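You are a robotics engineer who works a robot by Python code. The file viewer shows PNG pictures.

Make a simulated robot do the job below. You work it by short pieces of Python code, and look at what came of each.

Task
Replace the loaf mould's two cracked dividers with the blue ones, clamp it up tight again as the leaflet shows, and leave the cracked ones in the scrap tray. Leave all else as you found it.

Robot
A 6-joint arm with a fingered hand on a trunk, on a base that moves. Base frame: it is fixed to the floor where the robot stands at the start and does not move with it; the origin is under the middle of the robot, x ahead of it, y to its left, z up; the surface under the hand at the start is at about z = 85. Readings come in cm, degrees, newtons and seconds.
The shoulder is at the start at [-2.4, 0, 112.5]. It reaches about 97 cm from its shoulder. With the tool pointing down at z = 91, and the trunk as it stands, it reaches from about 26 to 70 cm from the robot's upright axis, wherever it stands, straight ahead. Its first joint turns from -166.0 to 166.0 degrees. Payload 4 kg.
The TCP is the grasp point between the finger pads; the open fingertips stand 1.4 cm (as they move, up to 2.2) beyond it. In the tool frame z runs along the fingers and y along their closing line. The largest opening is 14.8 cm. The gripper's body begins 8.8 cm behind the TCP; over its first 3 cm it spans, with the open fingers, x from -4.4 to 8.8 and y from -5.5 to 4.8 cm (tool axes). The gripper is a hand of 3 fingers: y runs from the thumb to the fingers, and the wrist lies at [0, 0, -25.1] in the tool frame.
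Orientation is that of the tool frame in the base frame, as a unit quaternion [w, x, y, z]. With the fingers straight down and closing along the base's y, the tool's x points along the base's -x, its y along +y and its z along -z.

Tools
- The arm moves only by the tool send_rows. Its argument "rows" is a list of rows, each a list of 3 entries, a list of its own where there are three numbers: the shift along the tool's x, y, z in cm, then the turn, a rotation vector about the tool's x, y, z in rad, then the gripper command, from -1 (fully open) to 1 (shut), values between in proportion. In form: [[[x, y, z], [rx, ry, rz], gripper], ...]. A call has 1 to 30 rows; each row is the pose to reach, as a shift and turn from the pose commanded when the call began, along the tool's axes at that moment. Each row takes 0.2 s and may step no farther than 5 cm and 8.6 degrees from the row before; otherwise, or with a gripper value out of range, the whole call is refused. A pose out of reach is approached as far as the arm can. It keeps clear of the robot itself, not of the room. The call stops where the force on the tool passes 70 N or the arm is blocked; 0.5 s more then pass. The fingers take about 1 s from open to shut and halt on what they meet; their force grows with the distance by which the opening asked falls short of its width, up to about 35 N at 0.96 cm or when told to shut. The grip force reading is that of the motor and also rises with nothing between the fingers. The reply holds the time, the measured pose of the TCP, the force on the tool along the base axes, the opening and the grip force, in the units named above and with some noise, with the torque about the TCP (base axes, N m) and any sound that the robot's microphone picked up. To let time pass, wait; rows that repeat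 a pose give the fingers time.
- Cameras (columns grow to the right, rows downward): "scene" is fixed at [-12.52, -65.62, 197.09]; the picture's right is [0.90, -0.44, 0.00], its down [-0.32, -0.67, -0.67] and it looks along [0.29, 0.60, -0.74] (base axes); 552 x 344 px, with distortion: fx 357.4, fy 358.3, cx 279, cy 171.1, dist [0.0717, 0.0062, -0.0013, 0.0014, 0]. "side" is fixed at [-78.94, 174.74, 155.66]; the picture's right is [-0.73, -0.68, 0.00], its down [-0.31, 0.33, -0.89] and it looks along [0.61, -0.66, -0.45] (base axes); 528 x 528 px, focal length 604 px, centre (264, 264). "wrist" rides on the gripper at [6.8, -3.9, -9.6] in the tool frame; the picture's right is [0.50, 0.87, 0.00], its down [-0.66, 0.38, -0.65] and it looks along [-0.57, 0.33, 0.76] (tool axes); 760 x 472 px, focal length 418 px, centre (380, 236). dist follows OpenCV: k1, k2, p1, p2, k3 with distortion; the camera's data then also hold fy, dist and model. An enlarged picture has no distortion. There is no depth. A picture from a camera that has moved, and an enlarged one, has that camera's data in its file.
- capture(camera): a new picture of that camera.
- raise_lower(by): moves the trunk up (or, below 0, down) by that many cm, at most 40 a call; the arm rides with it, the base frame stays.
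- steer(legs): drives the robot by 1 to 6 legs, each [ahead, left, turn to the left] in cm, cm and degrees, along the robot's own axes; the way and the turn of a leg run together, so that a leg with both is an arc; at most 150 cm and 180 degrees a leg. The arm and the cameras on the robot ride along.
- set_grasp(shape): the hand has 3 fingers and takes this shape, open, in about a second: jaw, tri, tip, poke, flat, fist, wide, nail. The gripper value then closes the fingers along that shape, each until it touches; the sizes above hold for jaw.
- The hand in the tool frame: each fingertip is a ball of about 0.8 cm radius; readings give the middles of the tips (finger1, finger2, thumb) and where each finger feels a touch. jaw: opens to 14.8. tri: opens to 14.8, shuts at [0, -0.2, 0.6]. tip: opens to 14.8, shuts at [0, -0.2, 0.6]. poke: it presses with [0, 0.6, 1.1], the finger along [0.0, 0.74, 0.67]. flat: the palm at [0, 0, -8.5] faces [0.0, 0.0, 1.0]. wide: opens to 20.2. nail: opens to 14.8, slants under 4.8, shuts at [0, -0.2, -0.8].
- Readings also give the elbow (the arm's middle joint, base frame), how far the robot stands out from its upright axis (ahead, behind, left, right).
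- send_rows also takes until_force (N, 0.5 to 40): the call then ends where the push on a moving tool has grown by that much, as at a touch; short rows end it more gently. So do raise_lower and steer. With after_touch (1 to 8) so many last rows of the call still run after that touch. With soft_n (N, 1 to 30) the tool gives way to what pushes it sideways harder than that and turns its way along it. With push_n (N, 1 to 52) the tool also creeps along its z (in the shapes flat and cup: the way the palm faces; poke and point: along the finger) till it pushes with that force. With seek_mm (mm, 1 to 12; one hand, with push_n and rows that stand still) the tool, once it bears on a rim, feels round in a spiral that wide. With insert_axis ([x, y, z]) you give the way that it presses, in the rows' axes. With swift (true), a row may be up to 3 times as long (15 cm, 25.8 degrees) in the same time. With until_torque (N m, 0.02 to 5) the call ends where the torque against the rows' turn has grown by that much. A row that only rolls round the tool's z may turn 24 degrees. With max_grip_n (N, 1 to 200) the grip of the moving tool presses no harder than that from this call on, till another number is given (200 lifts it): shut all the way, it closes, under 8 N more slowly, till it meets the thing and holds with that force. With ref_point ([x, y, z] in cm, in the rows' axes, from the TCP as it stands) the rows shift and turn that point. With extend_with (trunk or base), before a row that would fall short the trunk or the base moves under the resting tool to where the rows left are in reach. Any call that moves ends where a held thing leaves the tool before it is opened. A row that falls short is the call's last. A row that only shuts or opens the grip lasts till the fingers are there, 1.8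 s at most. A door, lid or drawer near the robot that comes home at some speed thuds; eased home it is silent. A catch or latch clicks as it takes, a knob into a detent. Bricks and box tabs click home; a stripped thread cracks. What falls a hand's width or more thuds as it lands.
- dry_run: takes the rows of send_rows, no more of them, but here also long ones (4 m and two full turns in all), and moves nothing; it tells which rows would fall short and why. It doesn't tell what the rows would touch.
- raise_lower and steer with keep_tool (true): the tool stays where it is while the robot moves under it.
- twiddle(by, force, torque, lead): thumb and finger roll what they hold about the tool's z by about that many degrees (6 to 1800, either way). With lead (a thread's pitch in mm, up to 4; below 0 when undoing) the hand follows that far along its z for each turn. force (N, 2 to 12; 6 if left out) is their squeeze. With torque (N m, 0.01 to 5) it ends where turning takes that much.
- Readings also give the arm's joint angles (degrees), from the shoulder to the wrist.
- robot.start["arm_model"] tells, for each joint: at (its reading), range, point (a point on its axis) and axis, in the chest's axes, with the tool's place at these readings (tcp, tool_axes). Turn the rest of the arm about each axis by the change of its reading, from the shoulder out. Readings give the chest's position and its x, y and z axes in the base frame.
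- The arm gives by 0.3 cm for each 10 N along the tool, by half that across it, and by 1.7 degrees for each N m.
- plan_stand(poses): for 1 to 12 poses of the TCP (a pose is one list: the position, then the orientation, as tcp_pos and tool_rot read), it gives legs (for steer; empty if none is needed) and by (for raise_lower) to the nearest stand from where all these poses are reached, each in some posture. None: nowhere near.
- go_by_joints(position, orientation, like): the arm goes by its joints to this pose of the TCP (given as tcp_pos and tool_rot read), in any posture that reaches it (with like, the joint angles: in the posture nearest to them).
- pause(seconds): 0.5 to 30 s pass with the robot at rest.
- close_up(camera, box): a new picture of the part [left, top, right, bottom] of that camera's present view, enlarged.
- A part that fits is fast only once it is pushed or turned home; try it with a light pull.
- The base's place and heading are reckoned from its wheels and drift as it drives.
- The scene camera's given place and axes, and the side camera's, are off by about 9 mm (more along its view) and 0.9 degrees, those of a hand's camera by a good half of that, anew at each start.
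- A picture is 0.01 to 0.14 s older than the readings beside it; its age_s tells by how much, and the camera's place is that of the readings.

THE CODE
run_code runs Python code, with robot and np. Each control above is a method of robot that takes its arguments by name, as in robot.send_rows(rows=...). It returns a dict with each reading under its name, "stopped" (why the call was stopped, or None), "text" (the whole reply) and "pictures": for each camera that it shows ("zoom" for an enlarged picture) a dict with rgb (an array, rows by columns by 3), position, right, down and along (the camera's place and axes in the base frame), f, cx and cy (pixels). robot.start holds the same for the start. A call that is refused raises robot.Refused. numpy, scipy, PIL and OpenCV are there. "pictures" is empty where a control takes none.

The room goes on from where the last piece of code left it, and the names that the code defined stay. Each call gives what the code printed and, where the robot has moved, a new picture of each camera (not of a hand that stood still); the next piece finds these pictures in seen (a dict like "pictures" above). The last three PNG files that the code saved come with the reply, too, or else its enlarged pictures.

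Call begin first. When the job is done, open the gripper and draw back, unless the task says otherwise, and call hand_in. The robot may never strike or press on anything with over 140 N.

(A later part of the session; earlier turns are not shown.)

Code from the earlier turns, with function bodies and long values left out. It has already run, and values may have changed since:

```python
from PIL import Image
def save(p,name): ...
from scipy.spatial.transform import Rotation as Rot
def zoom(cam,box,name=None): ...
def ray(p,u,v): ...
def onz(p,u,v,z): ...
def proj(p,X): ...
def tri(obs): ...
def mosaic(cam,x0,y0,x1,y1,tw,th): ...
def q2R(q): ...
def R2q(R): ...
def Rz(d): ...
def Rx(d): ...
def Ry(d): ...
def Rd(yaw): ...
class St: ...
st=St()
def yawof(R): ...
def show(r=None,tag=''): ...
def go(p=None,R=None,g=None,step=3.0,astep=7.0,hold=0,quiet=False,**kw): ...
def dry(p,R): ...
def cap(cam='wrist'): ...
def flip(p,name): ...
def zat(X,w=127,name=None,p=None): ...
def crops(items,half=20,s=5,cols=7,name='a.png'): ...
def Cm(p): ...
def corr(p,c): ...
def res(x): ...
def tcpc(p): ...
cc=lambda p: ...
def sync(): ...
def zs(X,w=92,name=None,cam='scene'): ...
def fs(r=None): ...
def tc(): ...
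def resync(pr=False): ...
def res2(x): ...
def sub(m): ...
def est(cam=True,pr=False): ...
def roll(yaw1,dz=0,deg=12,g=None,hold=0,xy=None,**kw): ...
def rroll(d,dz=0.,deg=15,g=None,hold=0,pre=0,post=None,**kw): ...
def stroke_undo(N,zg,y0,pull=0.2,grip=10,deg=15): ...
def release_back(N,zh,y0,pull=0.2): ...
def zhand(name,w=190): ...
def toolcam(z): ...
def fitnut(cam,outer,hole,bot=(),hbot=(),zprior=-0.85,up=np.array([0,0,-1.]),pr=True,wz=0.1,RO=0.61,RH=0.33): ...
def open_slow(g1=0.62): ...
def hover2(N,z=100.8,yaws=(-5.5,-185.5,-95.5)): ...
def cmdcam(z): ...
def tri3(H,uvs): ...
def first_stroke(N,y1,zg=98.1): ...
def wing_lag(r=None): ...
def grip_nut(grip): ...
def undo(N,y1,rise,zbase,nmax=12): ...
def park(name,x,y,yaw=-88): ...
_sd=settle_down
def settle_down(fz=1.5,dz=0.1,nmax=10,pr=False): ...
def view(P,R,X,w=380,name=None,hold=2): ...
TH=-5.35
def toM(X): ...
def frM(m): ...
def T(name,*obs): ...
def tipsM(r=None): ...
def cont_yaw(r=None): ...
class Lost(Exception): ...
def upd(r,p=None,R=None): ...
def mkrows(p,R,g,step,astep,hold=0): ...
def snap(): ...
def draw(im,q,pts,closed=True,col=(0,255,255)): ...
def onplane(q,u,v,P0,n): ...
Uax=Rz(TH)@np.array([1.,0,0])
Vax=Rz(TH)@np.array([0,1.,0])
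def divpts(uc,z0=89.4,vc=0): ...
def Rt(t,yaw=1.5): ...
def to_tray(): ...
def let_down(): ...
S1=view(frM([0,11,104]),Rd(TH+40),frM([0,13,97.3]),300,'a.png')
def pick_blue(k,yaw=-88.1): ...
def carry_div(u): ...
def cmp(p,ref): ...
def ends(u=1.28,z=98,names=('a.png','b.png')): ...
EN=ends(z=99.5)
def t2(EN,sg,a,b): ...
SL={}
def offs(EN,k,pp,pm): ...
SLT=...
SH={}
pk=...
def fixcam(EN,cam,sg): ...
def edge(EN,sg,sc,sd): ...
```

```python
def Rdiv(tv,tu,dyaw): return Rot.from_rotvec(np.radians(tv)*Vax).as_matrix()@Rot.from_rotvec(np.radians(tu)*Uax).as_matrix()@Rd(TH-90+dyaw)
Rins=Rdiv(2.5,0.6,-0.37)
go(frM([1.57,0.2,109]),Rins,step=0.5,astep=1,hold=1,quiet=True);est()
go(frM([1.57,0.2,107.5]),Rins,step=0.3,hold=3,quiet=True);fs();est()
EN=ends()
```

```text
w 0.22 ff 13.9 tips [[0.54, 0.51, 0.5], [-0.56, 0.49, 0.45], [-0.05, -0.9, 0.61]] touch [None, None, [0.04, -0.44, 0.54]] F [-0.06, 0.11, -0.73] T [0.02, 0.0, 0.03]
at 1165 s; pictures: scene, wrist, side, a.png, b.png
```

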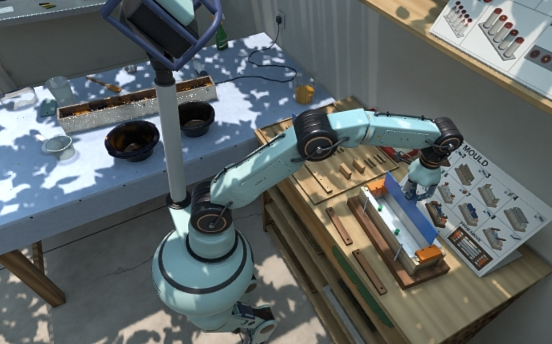

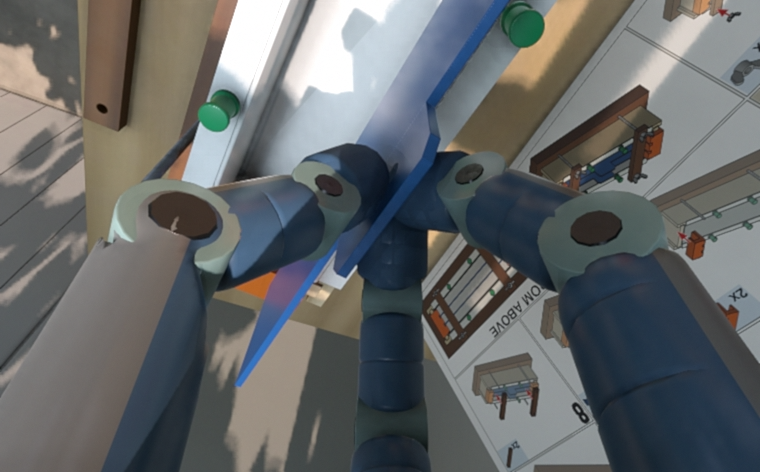

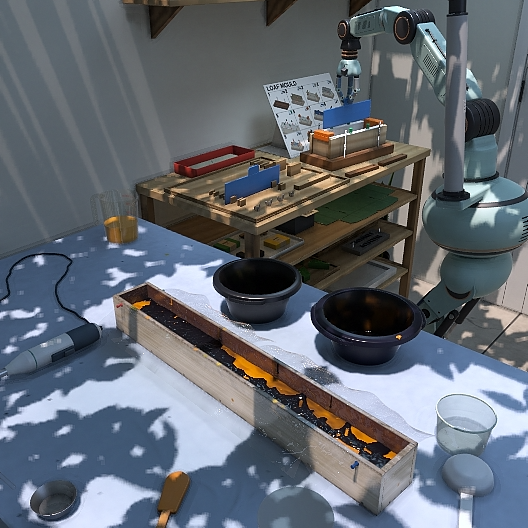

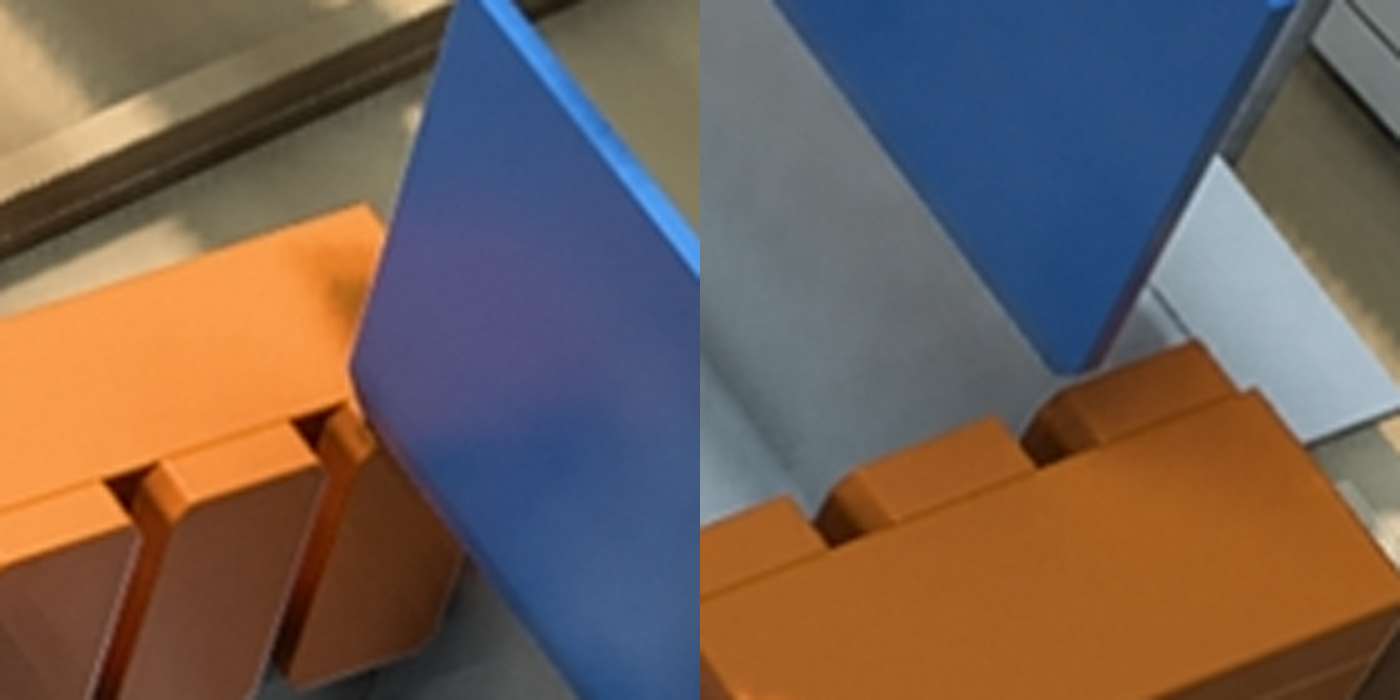

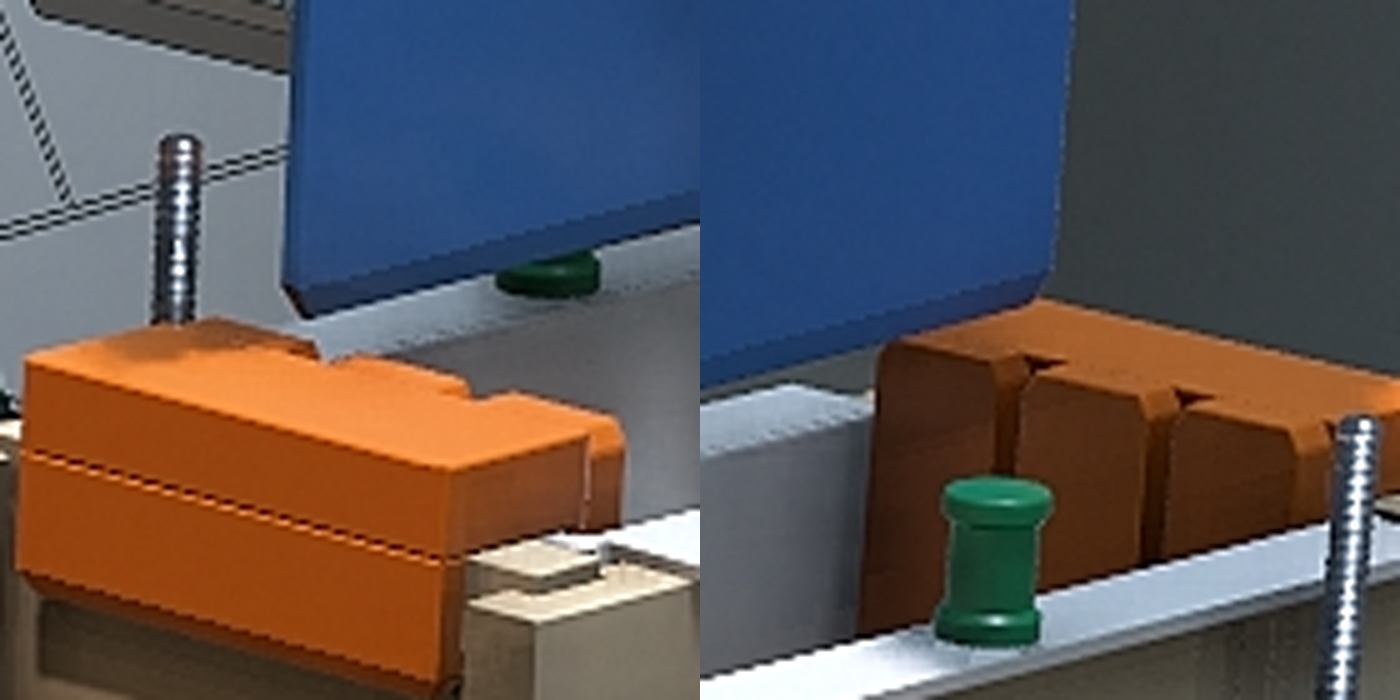

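```python
edge(EN,1,[(362,412),(581,700)],[(307,319),(700,220)]);edge(EN,-1,[(1057,375),(772,0)],[(1037,297),(700,386)]);print(toM(st.p))
```

```text
1 edge at v=13.1: [ 1.36 13.1  98.29] corner [ 1.72 13.26 98.01] [0.16, 0.16]
-1 edge at v=13.1: [  1.16 -13.1   98.65] corner [  1.13 -13.18  98.68] [0.02, 0.02]
[  1.57   0.21 107.51]
at 1165 s; pictures: none, as the robot has not moved
```

```python
cs=[(toM(onz(cc(S1),*p_,97.75))+toM(onz(cmdcam(S1),*p_,97.75)))/2 for p_ in [(657,316),(268,420),(633,186)]];print(cs)
q=EN['side',1];sh=[]
for m,uv in zip(cs,[(450,468),(25,358),(589,436)]):
    X=frM(m);o,d=ray(q,*uv);sh.append((X-o)-d*((X-o)@d))
print(sh);SH['side',1]=np.mean(sh,0)
edge(EN,1,[(362,412),(581,700)],[(307,319),(700,220)]);
```

```text
[array([-3.66, 16.13, 97.75]), array([ 3.53, 16.06, 97.75]), array([-3.69, 13.52, 97.75])]
[array([-0.38, -0.2 , -0.26]), array([-0.43, -0.26, -0.25]), array([-0.43, -0.25, -0.21])]
1 edge at v=13.1: [ 1.45 13.1  98.16] corner [ 1.51 13.09 98.11] [0.03, 0.03]
at 1165 s; pictures: none, as the robot has not moved
```

```python
Rins=Rdiv(2.5,1.7,0.3)
go(frM([1.49,0.02,107.25]),Rins,step=0.2,astep=0.5,hold=3,quiet=True);fs()
EN=ends()
```

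```text
w 0.22 ff 13.7 tips [[0.54, 0.51, 0.5], [-0.56, 0.49, 0.45], [-0.05, -0.9, 0.61]] touch [None, None, [0.05, -0.43, 0.56]] F [-0.22, -0.11, -0.83] T [-0.03, -0.01, 0.01]
at 1166 s; pictures: scene, wrist, side, a.png, b.png
```

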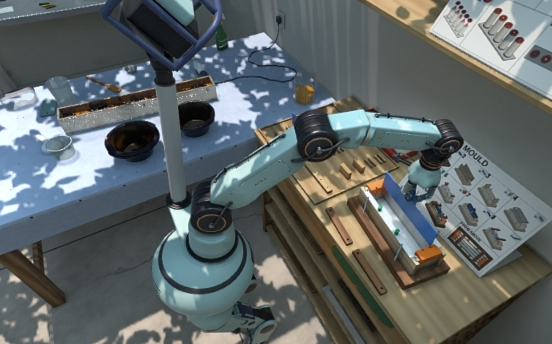

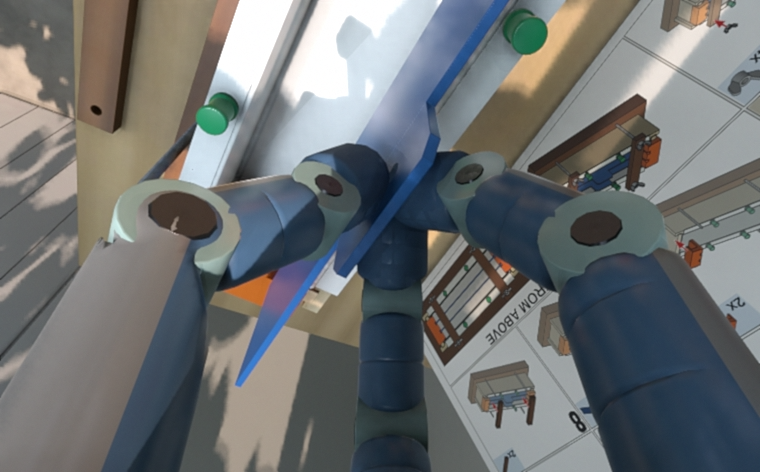

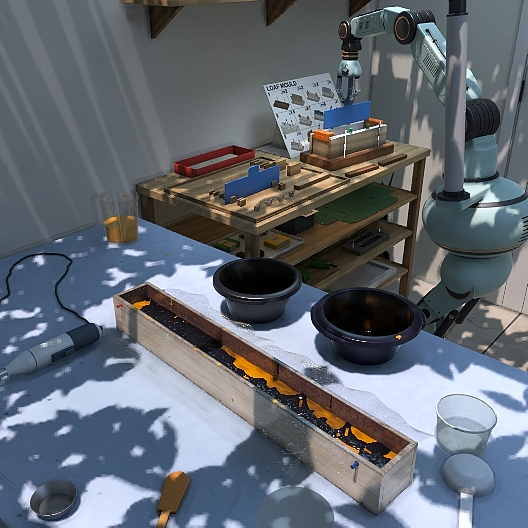

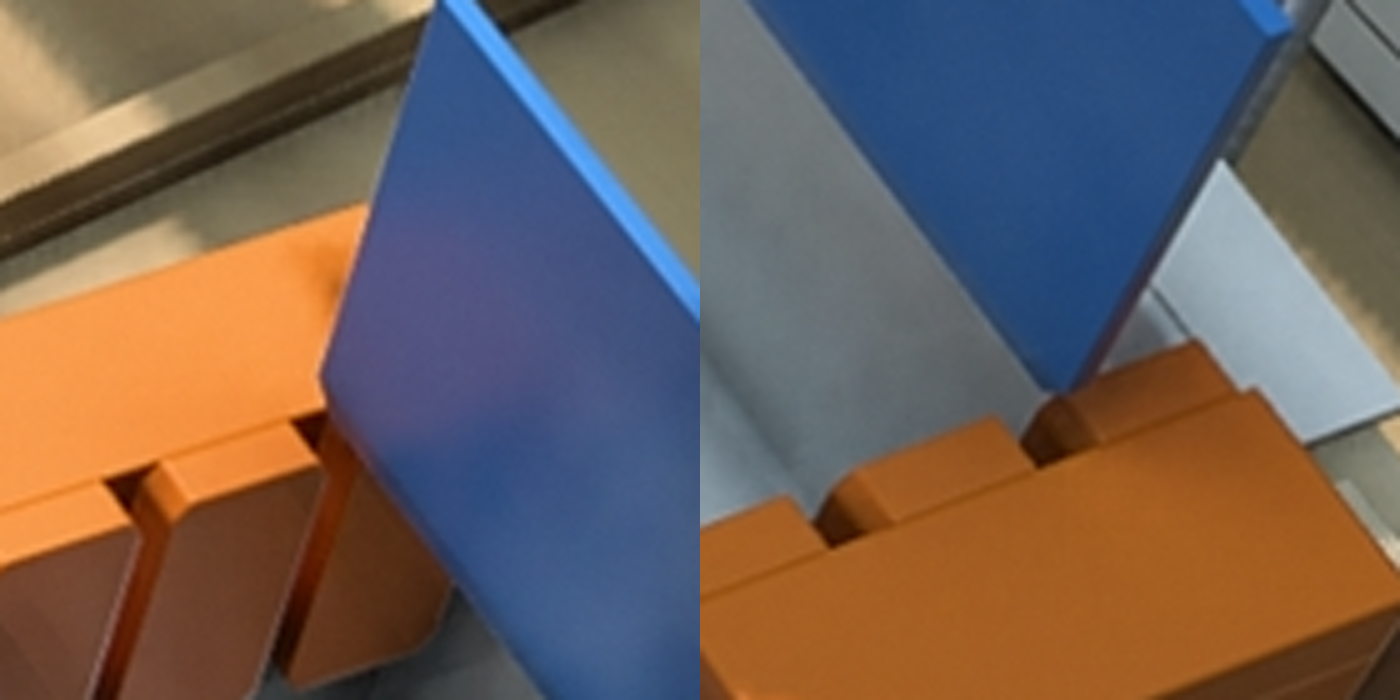

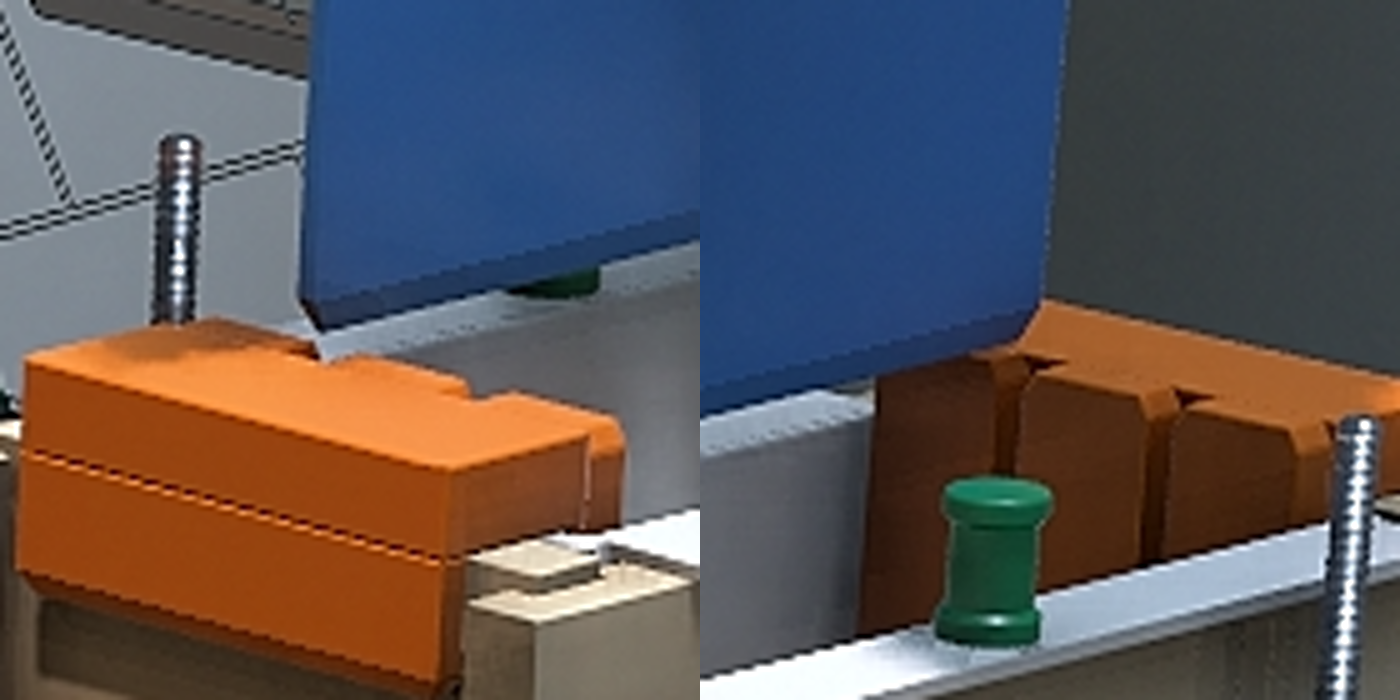

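```python
a_,_=edge(EN,1,[(333,420),(544,700)],[(323,332),(700,239)]);b_,_=edge(EN,-1,[(1043,393),(747,0)],[(1020,342),(700,418)])
def far_corner(p):
    "pixel of the blue plate's far top corner in the wrist picture"
    im=p['rgb'][330:470,200:300].astype(int);m=(im[...,2]-im[...,0]>45)&(im[...,2]>80);ys,xs=np.nonzero(m)
    y=ys.max();return int(xs[ys==y].mean())+200,int(y)+330
c0=far_corner(cap());print(c0)
P=st.p+Uax*(1.27-0.05-(a_[0]+b_[0])/2)
for z_ in [106.9,106.6,106.2,105.7]:
    r=go([P[0],P[1],z_],Rins,step=0.15,hold=3,quiet=True);c1=far_corner(cap());print(z_,r['mean force'],r['torque'],c1)
    if r['mean force'][2]>1.0 or abs(c1[1]-c0[1])>9: break
EN=ends()
```

```text
1 edge at v=13.1: [ 1.13 13.1  98.06] corner [ 1.17 13.15 98.02] [0.02, 0.02]
-1 edge at v=13.1: [  1.29 -13.1   98.05] corner [  1.27 -13.06  98.07] [0.01, 0.01]
(238, 386)
106.9 [-0.07, -0.07, -0.87] [0.01, -0.01, 0.03] (239, 386)
106.6 [0.36, 0.23, -0.7] [0.0, 0.01, -0.02] (239, 386)
106.2 [0.2, -0.02, -0.64] [0.02, 0.02, 0.01] (238, 386)
105.7 [0.12, 0.0, -0.63] [0.02, -0.02, 0.01] (238, 386)
at 1171 s; pictures: scene, wrist, side, a.png, b.png
```

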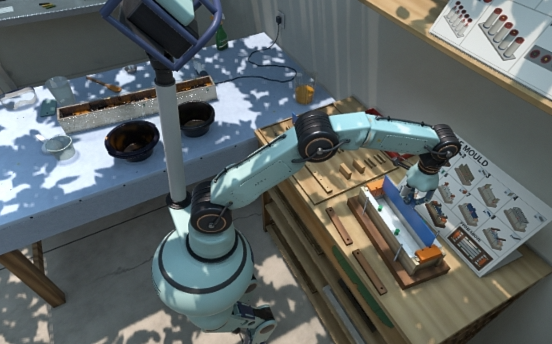

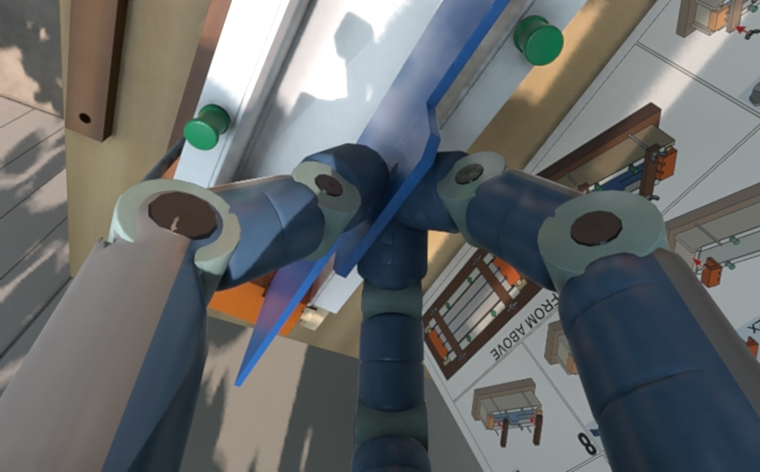

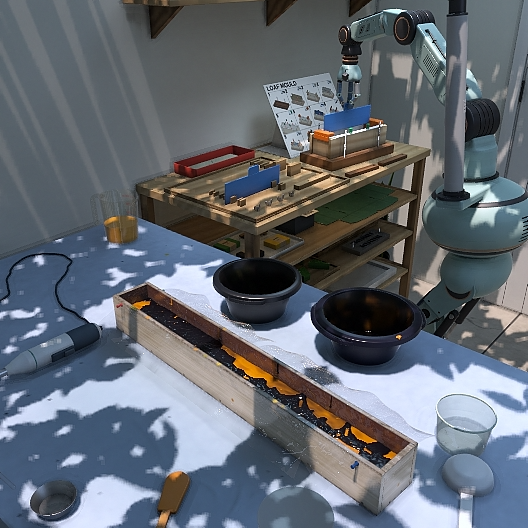

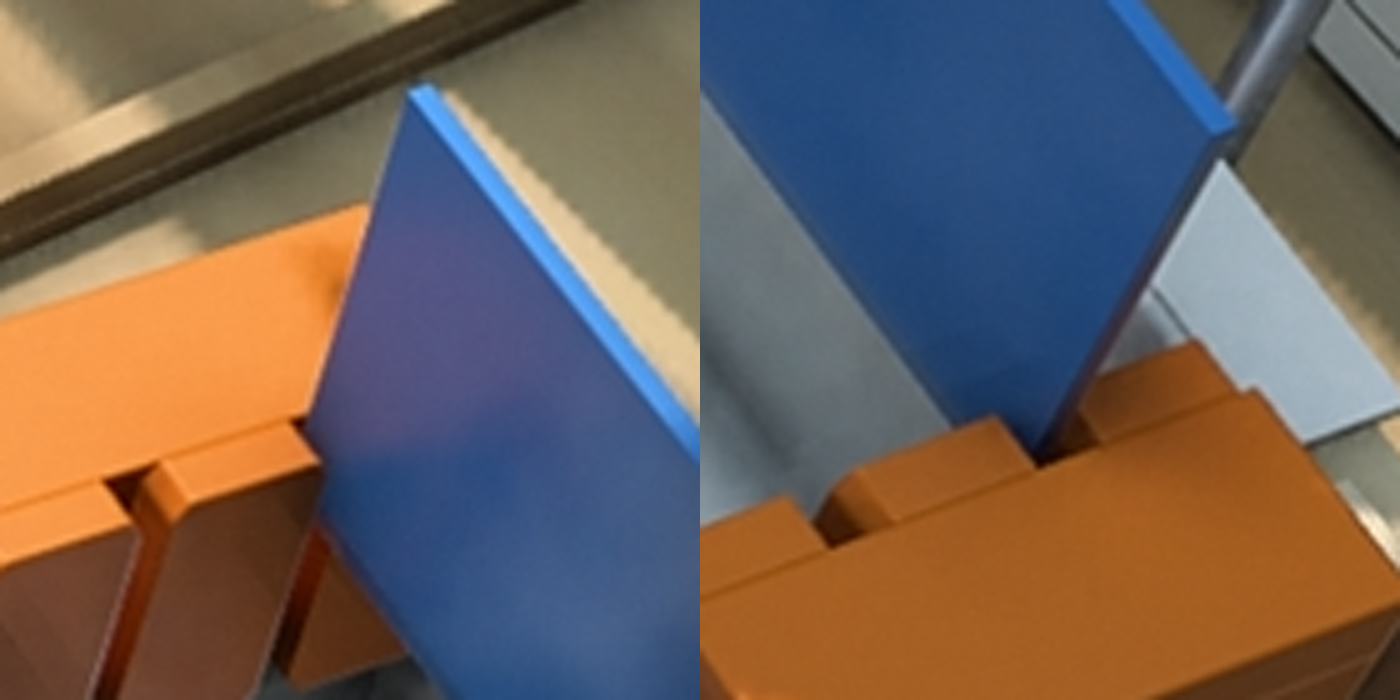

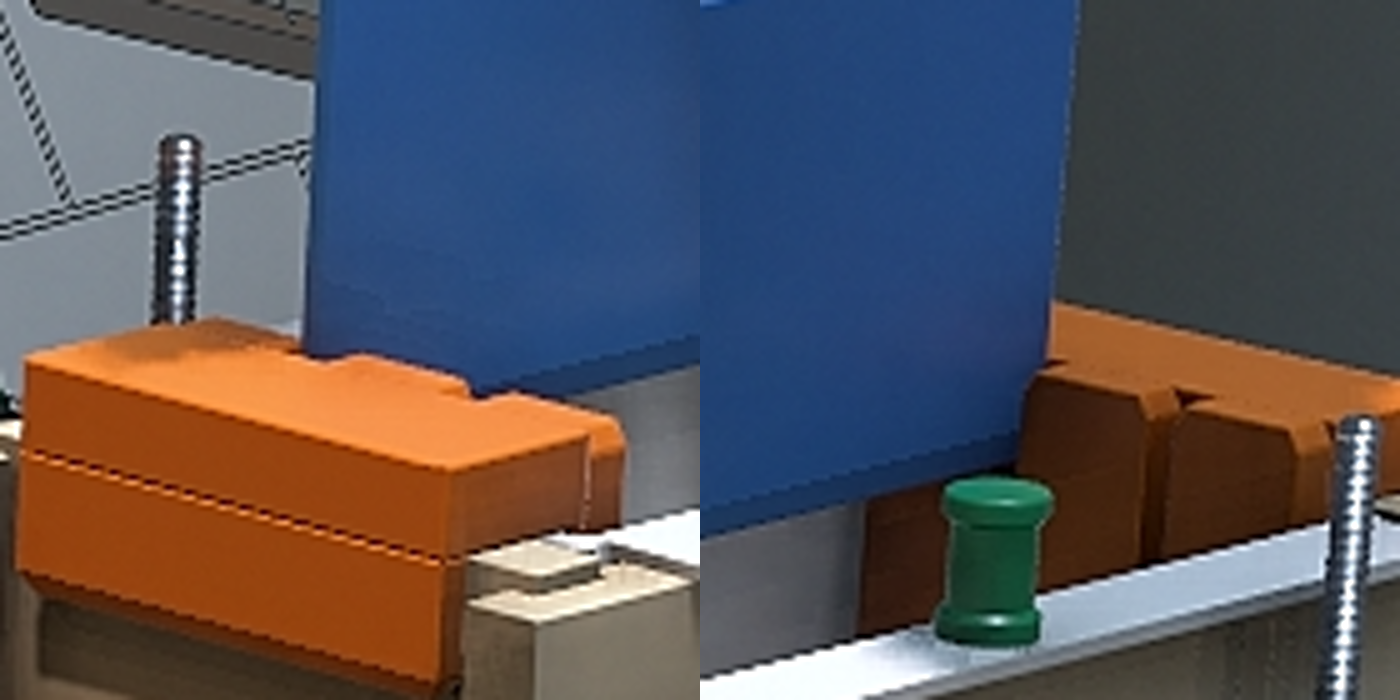

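```python
def push_home(P,R,c0):
    for z_ in [104.5,103,101.5,100,99,98.6]:
        r=go([P[0],P[1],z_],R,step=0.25,hold=3,quiet=True);c1=far_corner(cap());print(z_,r['mean force'],r['torque'],c1)
        if r['mean force'][2]>2.0: return None
    return _sd(fz=2.5,dz=0.1,nmax=10,pr=True)
r=push_home(P,Rins,c0)
if r is not None:
    save(cap(),'a.png')
    r=go(g=0.78,hold=4,quiet=True);fs()
    r=go(st.p+[0,0,3],step=0.4,hold=2,quiet=True);fs();p=snap()
    im=p['rgb'].copy();draw(im,cc(p),[frM(m) for m in divpts(1.14,vc=-0.07)[1:9]],False);Image.fromarray(im).save('b.png')
```

```text
104.5 [0.1, 0.04, -0.75] [0.0, -0.04, -0.01] (238, 385)
103 [0.23, 0.15, -1.0] [0.01, 0.01, 0.01] (239, 386)
101.5 [-0.17, 0.05, -0.95] [0.02, -0.03, -0.04] (238, 386)
100 [-0.1, -0.09, -0.63] [0.04, 0.02, 0.04] (238, 385)
99 [-0.19, -0.14, -0.53] [-0.01, -0.03, 0.02] (238, 386)
98.6 [-0.3, 0.04, -0.51] [0.0, 0.01, 0.01] (238, 385)
  z cmd 98.50 meas 98.44 [0.1, -0.02, -1.05] 0.22
  z cmd 98.40 meas 98.47 [0.2, -0.02, -0.37] 0.22
  z cmd 98.30 meas 98.45 [0.26, -0.06, 1.24] 0.22
  z cmd 98.20 meas 98.36 [-0.12, -0.56, 4.25] 0.19
   w 1.57 ff 0.0 tips [[1.42, 0.83, 0.63], [-1.26, 0.73, 0.66], [0.06, -1.7, 0.58]] touch None F [0.14, -0.16, 0.32] T [-0.03, -0.02, -0.01] 
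   w 1.57 ff 0.0 tips [[1.42, 0.83, 0.63], [-1.26, 0.73, 0.66], [0.06, -1.7, 0.58]] touch None F [0.46, -0.19, 0.01] T [-0.01, 0.01, -0.01]
at 1189 s; pictures: scene, wrist, side, a.png, b.png
```

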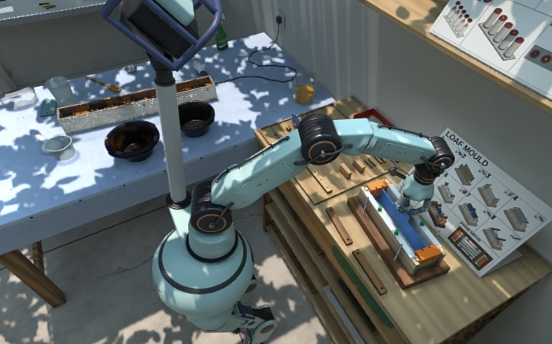

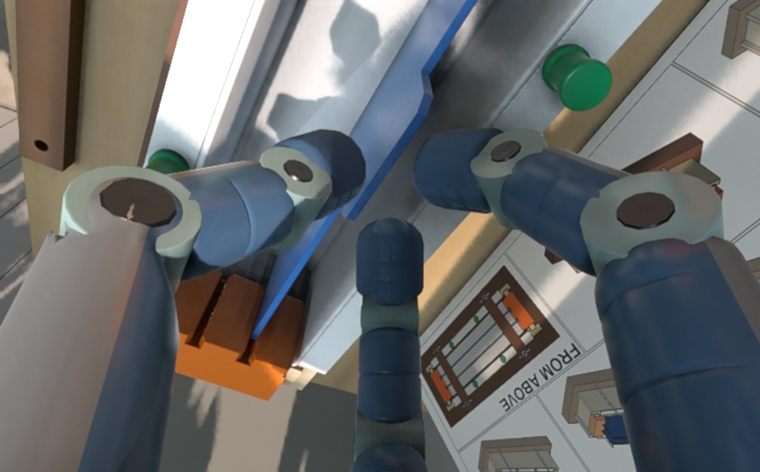

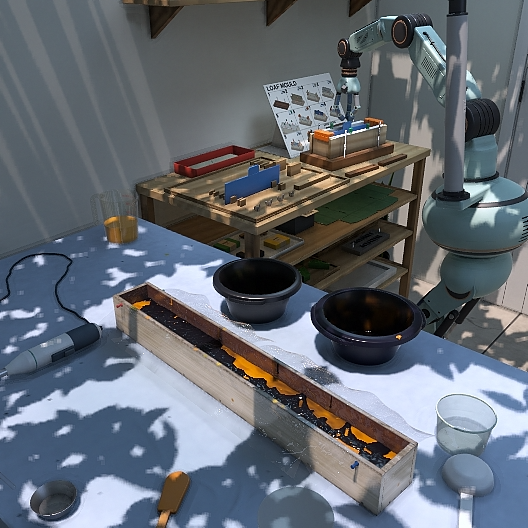

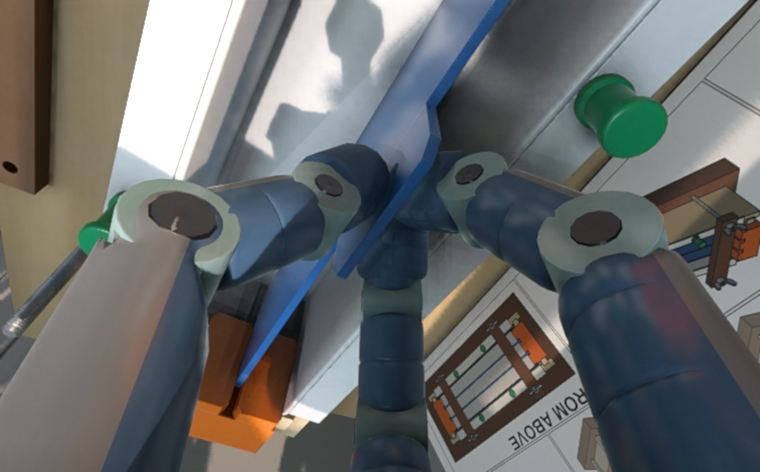

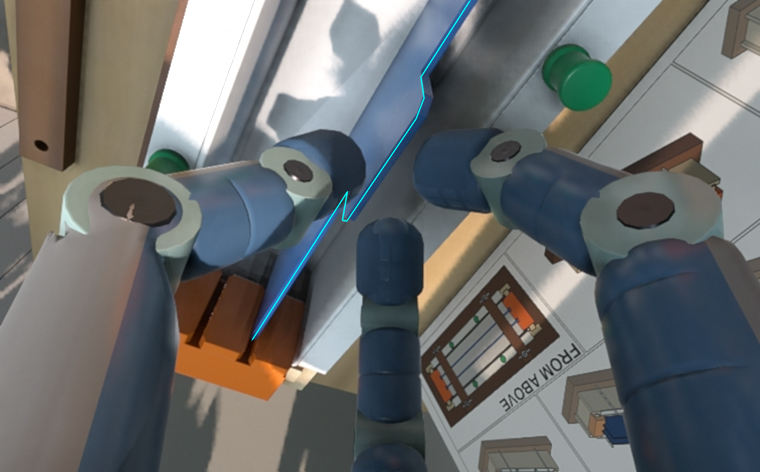

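```python
go([st.p[0],st.p[1],107],Rd(TH-90),step=2,quiet=True)
go([52,37,107],Rd(-88.3),step=3.5,quiet=True)
G,G2=pick_blue(2,-88.3)
go([st.p[0],st.p[1],111.5],step=1.0,quiet=True)
Rins=Rdiv(2.0,0.3,0)
go(frM([-1.05,-0.07,111.5]),Rins,step=2.2,astep=3,hold=2,quiet=True);st.yaw=TH-90;est()
go(frM([-1.05,-0.07,109]),Rins,step=0.6,hold=2,quiet=True);est()
go(frM([-1.05,-0.07,107.9]),Rins,step=0.3,hold=3,quiet=True);fs();est()
EN=ends(u=-1.28,names=('c.png','d.png'))
```

```text
t 1199.1 p [52.32 37.55 94.8 ] yaw -88.2 z [0.004, 0.001, -1.0] F [-0.6, 0.6, 0.1] T [0.01, 0.02, 0.02] w 1.95 ff 0.2  
   w 1.95 ff 0.2 tips [[1.59, 0.9, 0.66], [-1.58, 0.88, 0.57], [0.0, -1.72, 0.59]] touch None F [0.02, 0.2, -0.55] T [0.01, 0.02, 0.02] 
   w 0.06 ff 14.1 tips [[0.47, 0.52, 0.55], [-0.58, 0.49, 0.5], [0.04, -0.91, 0.58]] touch [[0.28, 0.18, 0.46], [-0.27, 0.19, 0.52], [0.03, -0.41, 0.56]] F [0.01, 0.1, -0.32] T [0.01, -0.01, 0.01] 
0.6 [-0.66, 0.72, -0.84] 0.06
1.5 [-0.2, -0.21, -0.47] 0.06
3 [0.35, -0.34, -0.76] 0.06
   w 0.06 ff 14.0 tips [[0.47, 0.52, 0.55], [-0.58, 0.49, 0.5], [0.04, -0.91, 0.58]] touch [None, None, [-0.02, -0.37, 0.59]] F [-0.08, 0.32, -0.77] T [0.0, 0.01, 0.01]
at 1218 s; pictures: scene, wrist, side, b.png, c.png, d.png
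```

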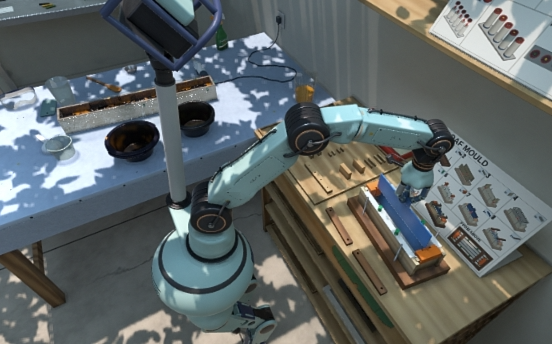

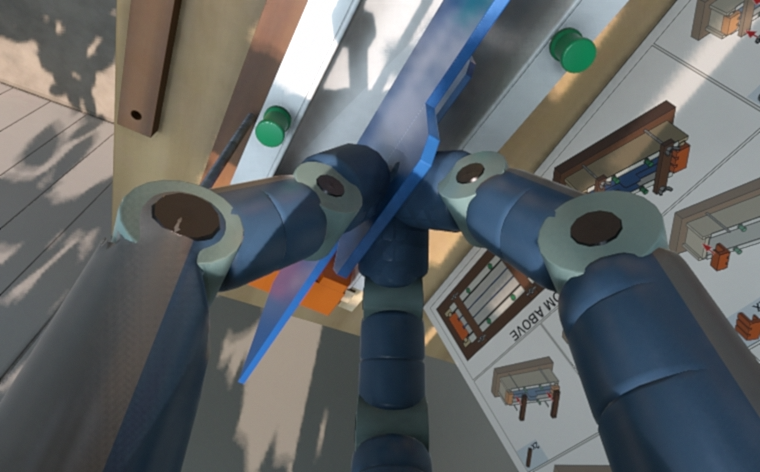

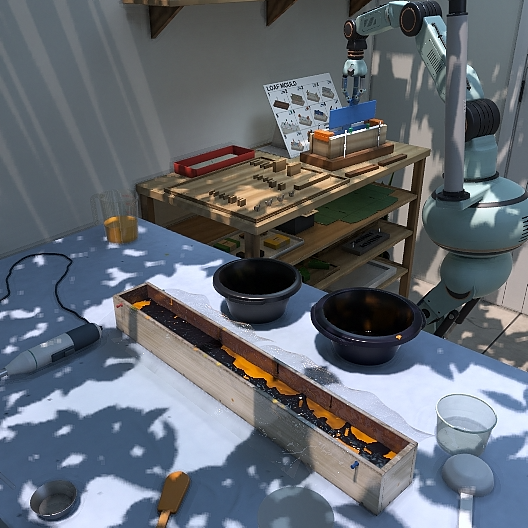

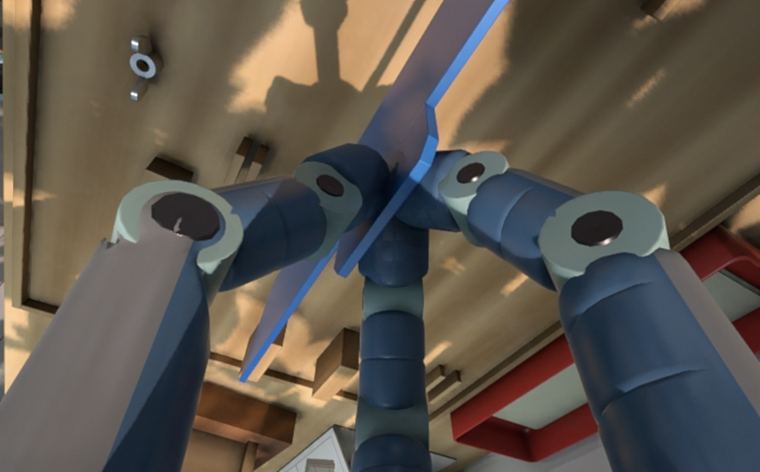

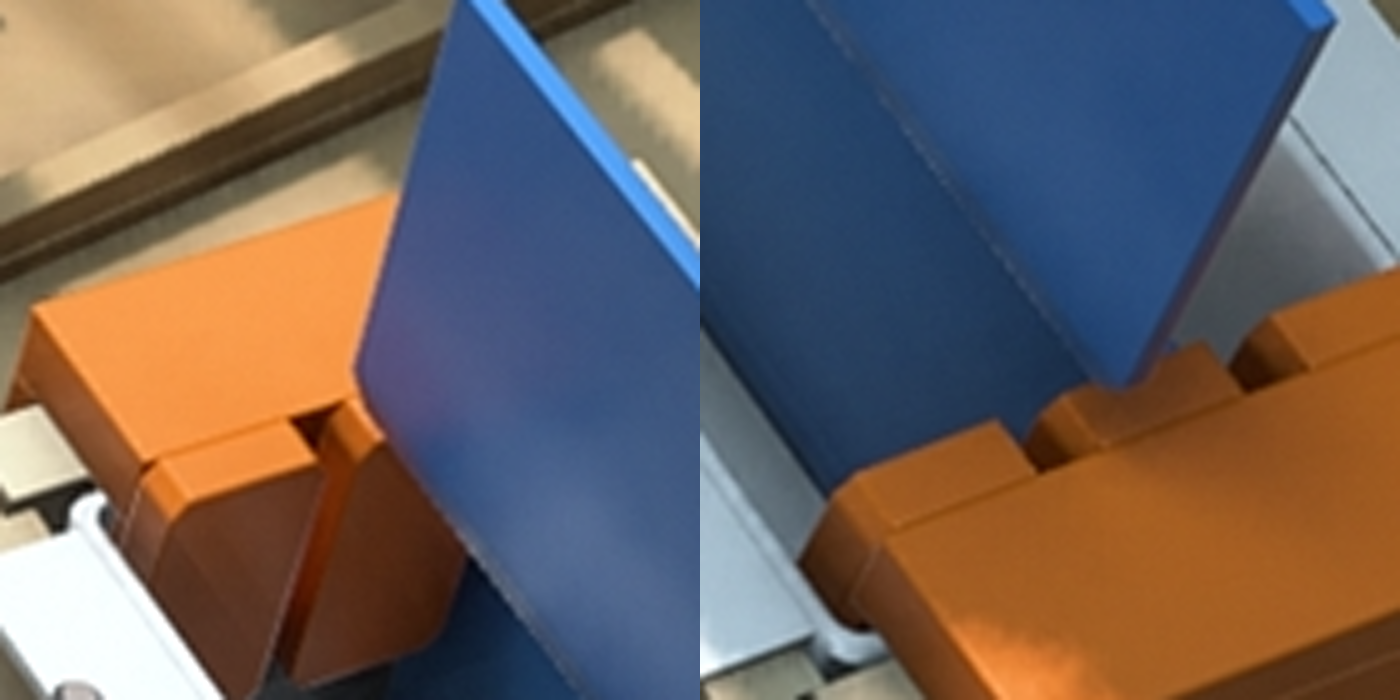

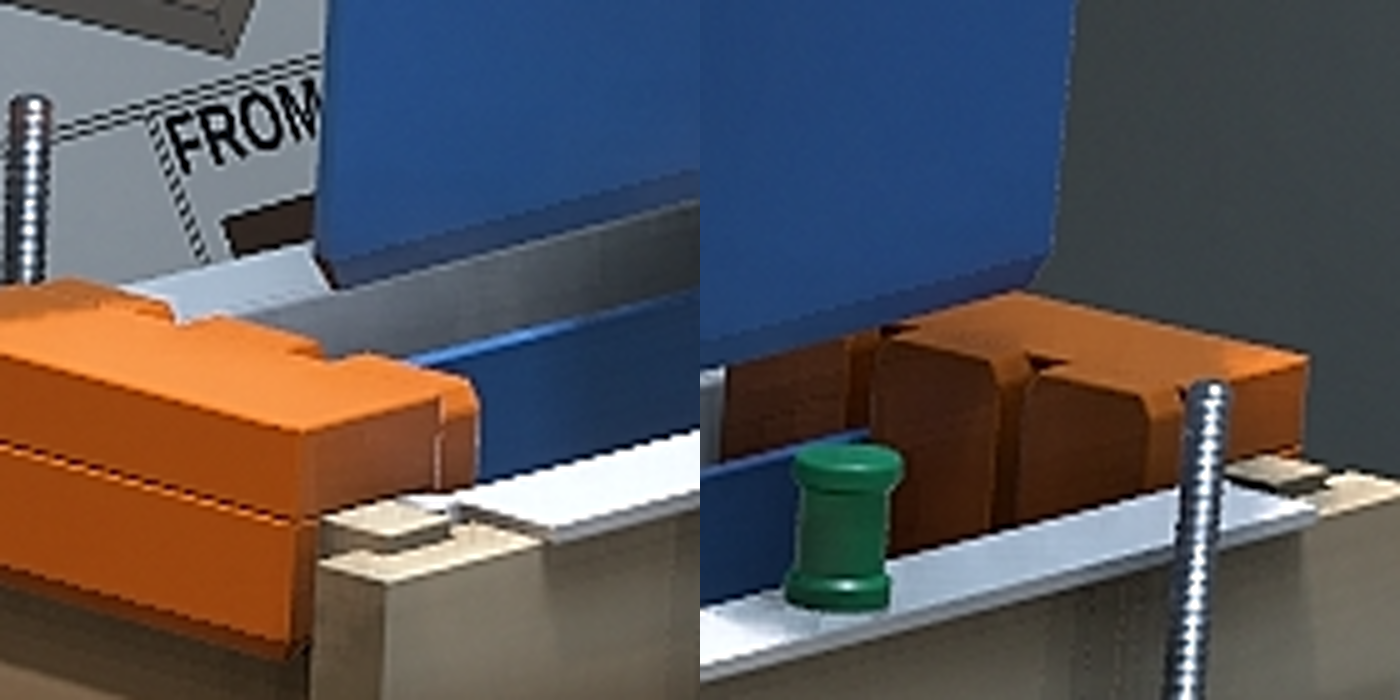

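```python
a_,ca=edge(EN,1,[(370,418),(588,700)],[(337,290),(700,197)]);b_,cb=edge(EN,-1,[(1108,391),(808,0)],[(1030,286),(700,369)])
pars=[2.0,0.3,0.]
def correct(a_,ca,b_,cb,pars,ut=(-1.33-0.05,-1.27-0.05),zt=98.05):
    ep=(a_[0]+ca[0])/2-ut[0];em=(b_[0]+cb[0])/2-ut[1]
    dyaw=np.degrees((ep-em)/26.2);dtu=np.degrees((b_[2]-a_[2])/26.2)
    dv_=-0.05-(ca[1]+cb[1])/2-np.radians(dtu)*9.2;dz=zt-(a_[2]+b_[2])/2
    pars[1]+=dtu;pars[2]+=dyaw;print('du',-(ep+em)/2,'dv',dv_,'dz',dz,pars)
    return st.p+Uax*(-(ep+em)/2)+Vax*dv_+[0,0,dz],Rdiv(*pars)
P,Rins=correct(a_,ca,b_,cb,pars,zt=98.15)
go([P[0],P[1],st.p[2]],Rins,step=0.2,astep=0.5,quiet=True);go(P,Rins,step=0.2,hold=3,quiet=True);fs();print(toM(st.p))
EN=ends(u=-1.28)
```

```text
1 edge at v=13.1: [-1.34 13.1  98.49] corner [-1.23 12.74 98.42] [0.04, 0.04]
-1 edge at v=13.1: [ -1.04 -13.1   98.67] corner [ -1.05 -13.5   98.69] [0.01, 0.01]
du -0.18890679111404496 dv 0.2688382211875343 dz -0.43275122266921073 [2.0, np.float64(0.6838047505389465), np.float64(-0.39464876942347166)]
   w 0.06 ff 13.3 tips [[0.47, 0.52, 0.55], [-0.58, 0.49, 0.5], [0.04, -0.91, 0.58]] touch [None, None, [-0.03, -0.41, 0.57]] F [-0.04, 0.14, -0.31] T [0.0, -0.03, 0.04] 
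[ -1.24   0.21 107.45]
at 1220 s; pictures: scene, wrist, side, a.png, b.png
```

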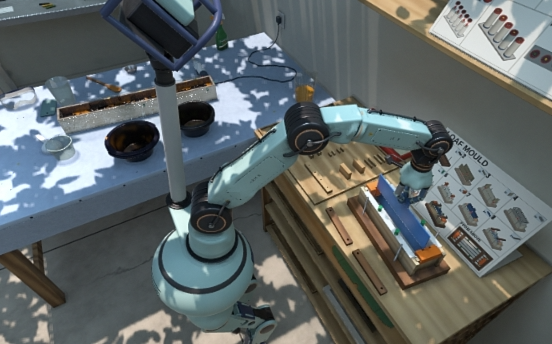

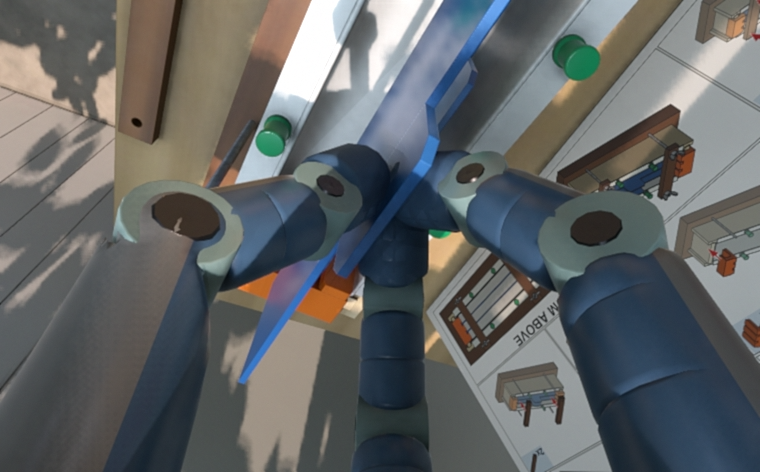

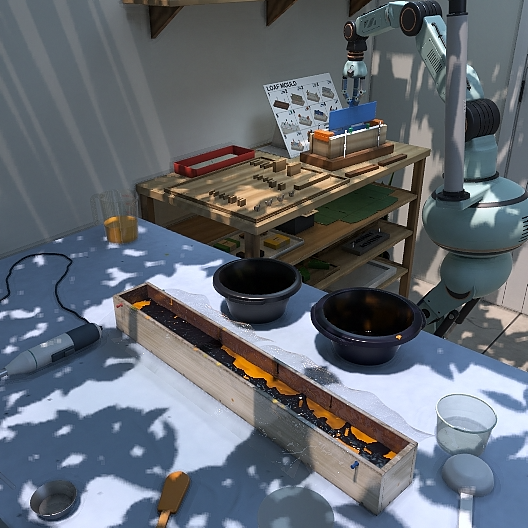

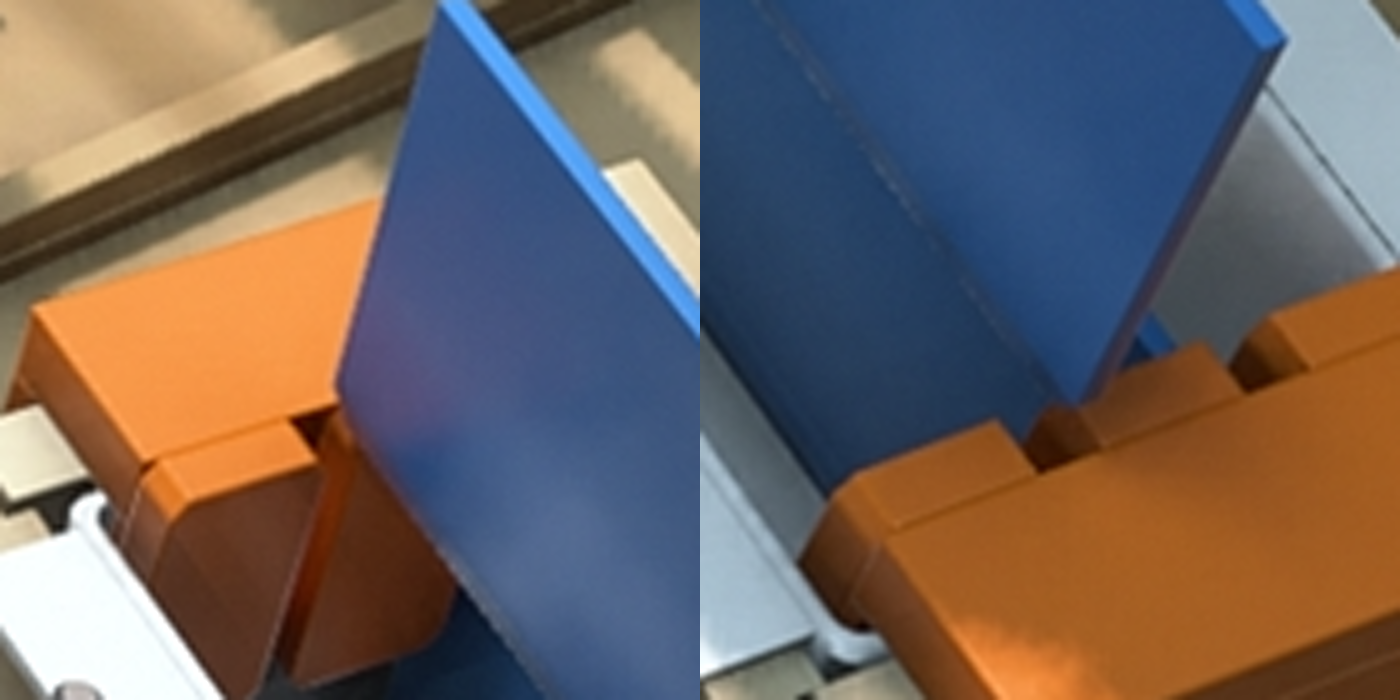

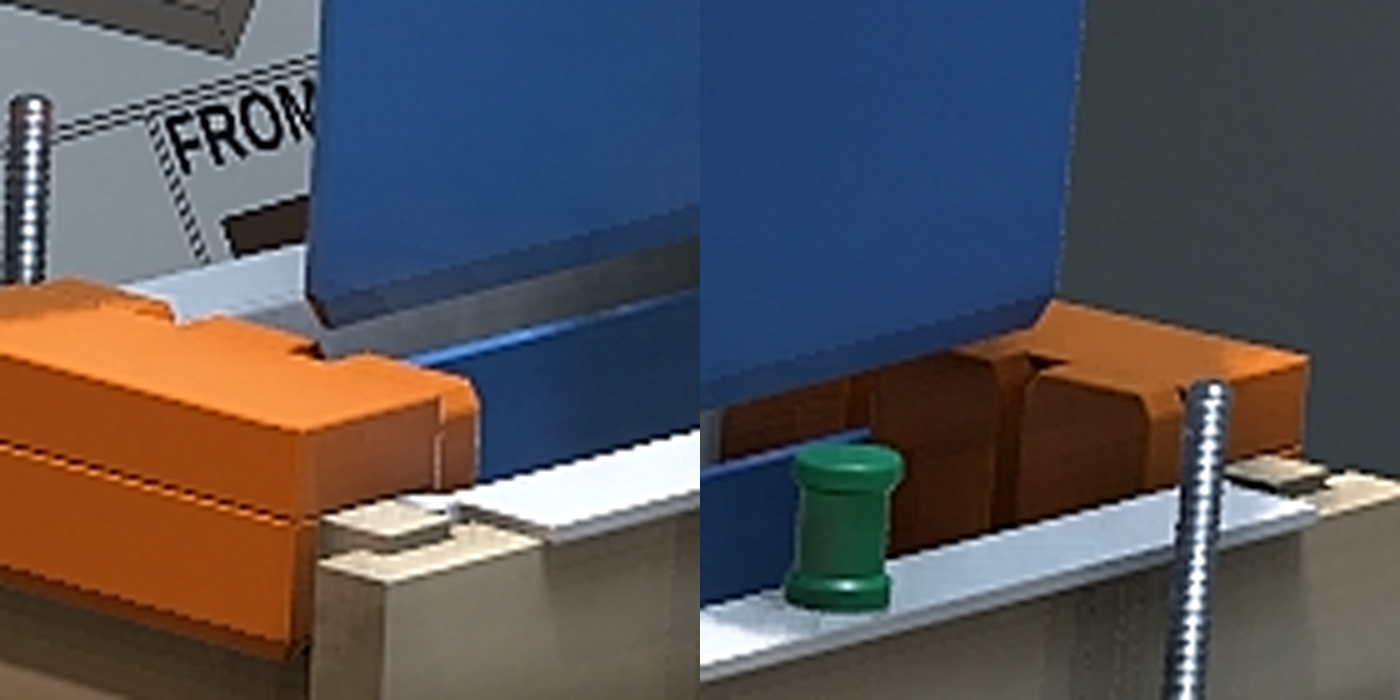

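```python
a_,ca=edge(EN,1,[(347,428),(550,700)],[(331,329),(700,236)]);b_,cb=edge(EN,-1,[(1064,405),(757,0)],[(1034,325),(700,409)])
P,Rins=correct(a_,ca,b_,cb,pars,zt=98.05)
go(P,Rins,step=0.2,hold=2,quiet=True)
def far_corner(p):
    im=p['rgb'][345:470,200:275].astype(int);m=(im[...,2]-im[...,0]>45)&(im[...,2]>80);ys,xs=np.nonzero(m)
    y=ys.max();return int(xs[ys==y].mean())+200,int(y)+345
c0=far_corner(cap());print(c0);ok=True
for z_ in [107.0,106.7,106.3,105.7]:
    r=go([P[0],P[1],z_],Rins,step=0.15,hold=3,quiet=True);c1=far_corner(cap());print(z_,r['mean force'],r['torque'],c1)
    if r['mean force'][2]>1.0 or abs(c1[1]-c0[1])>7: ok=False;break
EN=ends(u=-1.28)
```

```text
1 edge at v=13.1: [-1.37 13.1  98.03] corner [-1.33 12.95 98.  ] [0.02, 0.02]
-1 edge at v=13.1: [ -1.26 -13.1   98.21] corner [ -1.3  -13.31  98.24] [0.02, 0.02]
du -0.03616188601828585 dv 0.06794559366318388 dz -0.07136260707788722 [2.0, np.float64(1.0786753306006642), np.float64(-0.4115643901688322)]
(242, 383)
107.0 [0.16, 0.26, -0.88] [0.01, 0.02, 0.0] (242, 383)
106.7 [0.34, -0.05, -0.92] [0.03, 0.0, 0.02] (242, 383)
106.3 [-0.4, -1.46, 0.16] [0.02, 0.0, -0.03] (245, 376)
105.7 [-0.19, -3.16, 1.11] [0.02, 0.0, 0.02] (248, 368)
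at 1226 s; pictures: scene, wrist, side, a.png, b.png
```

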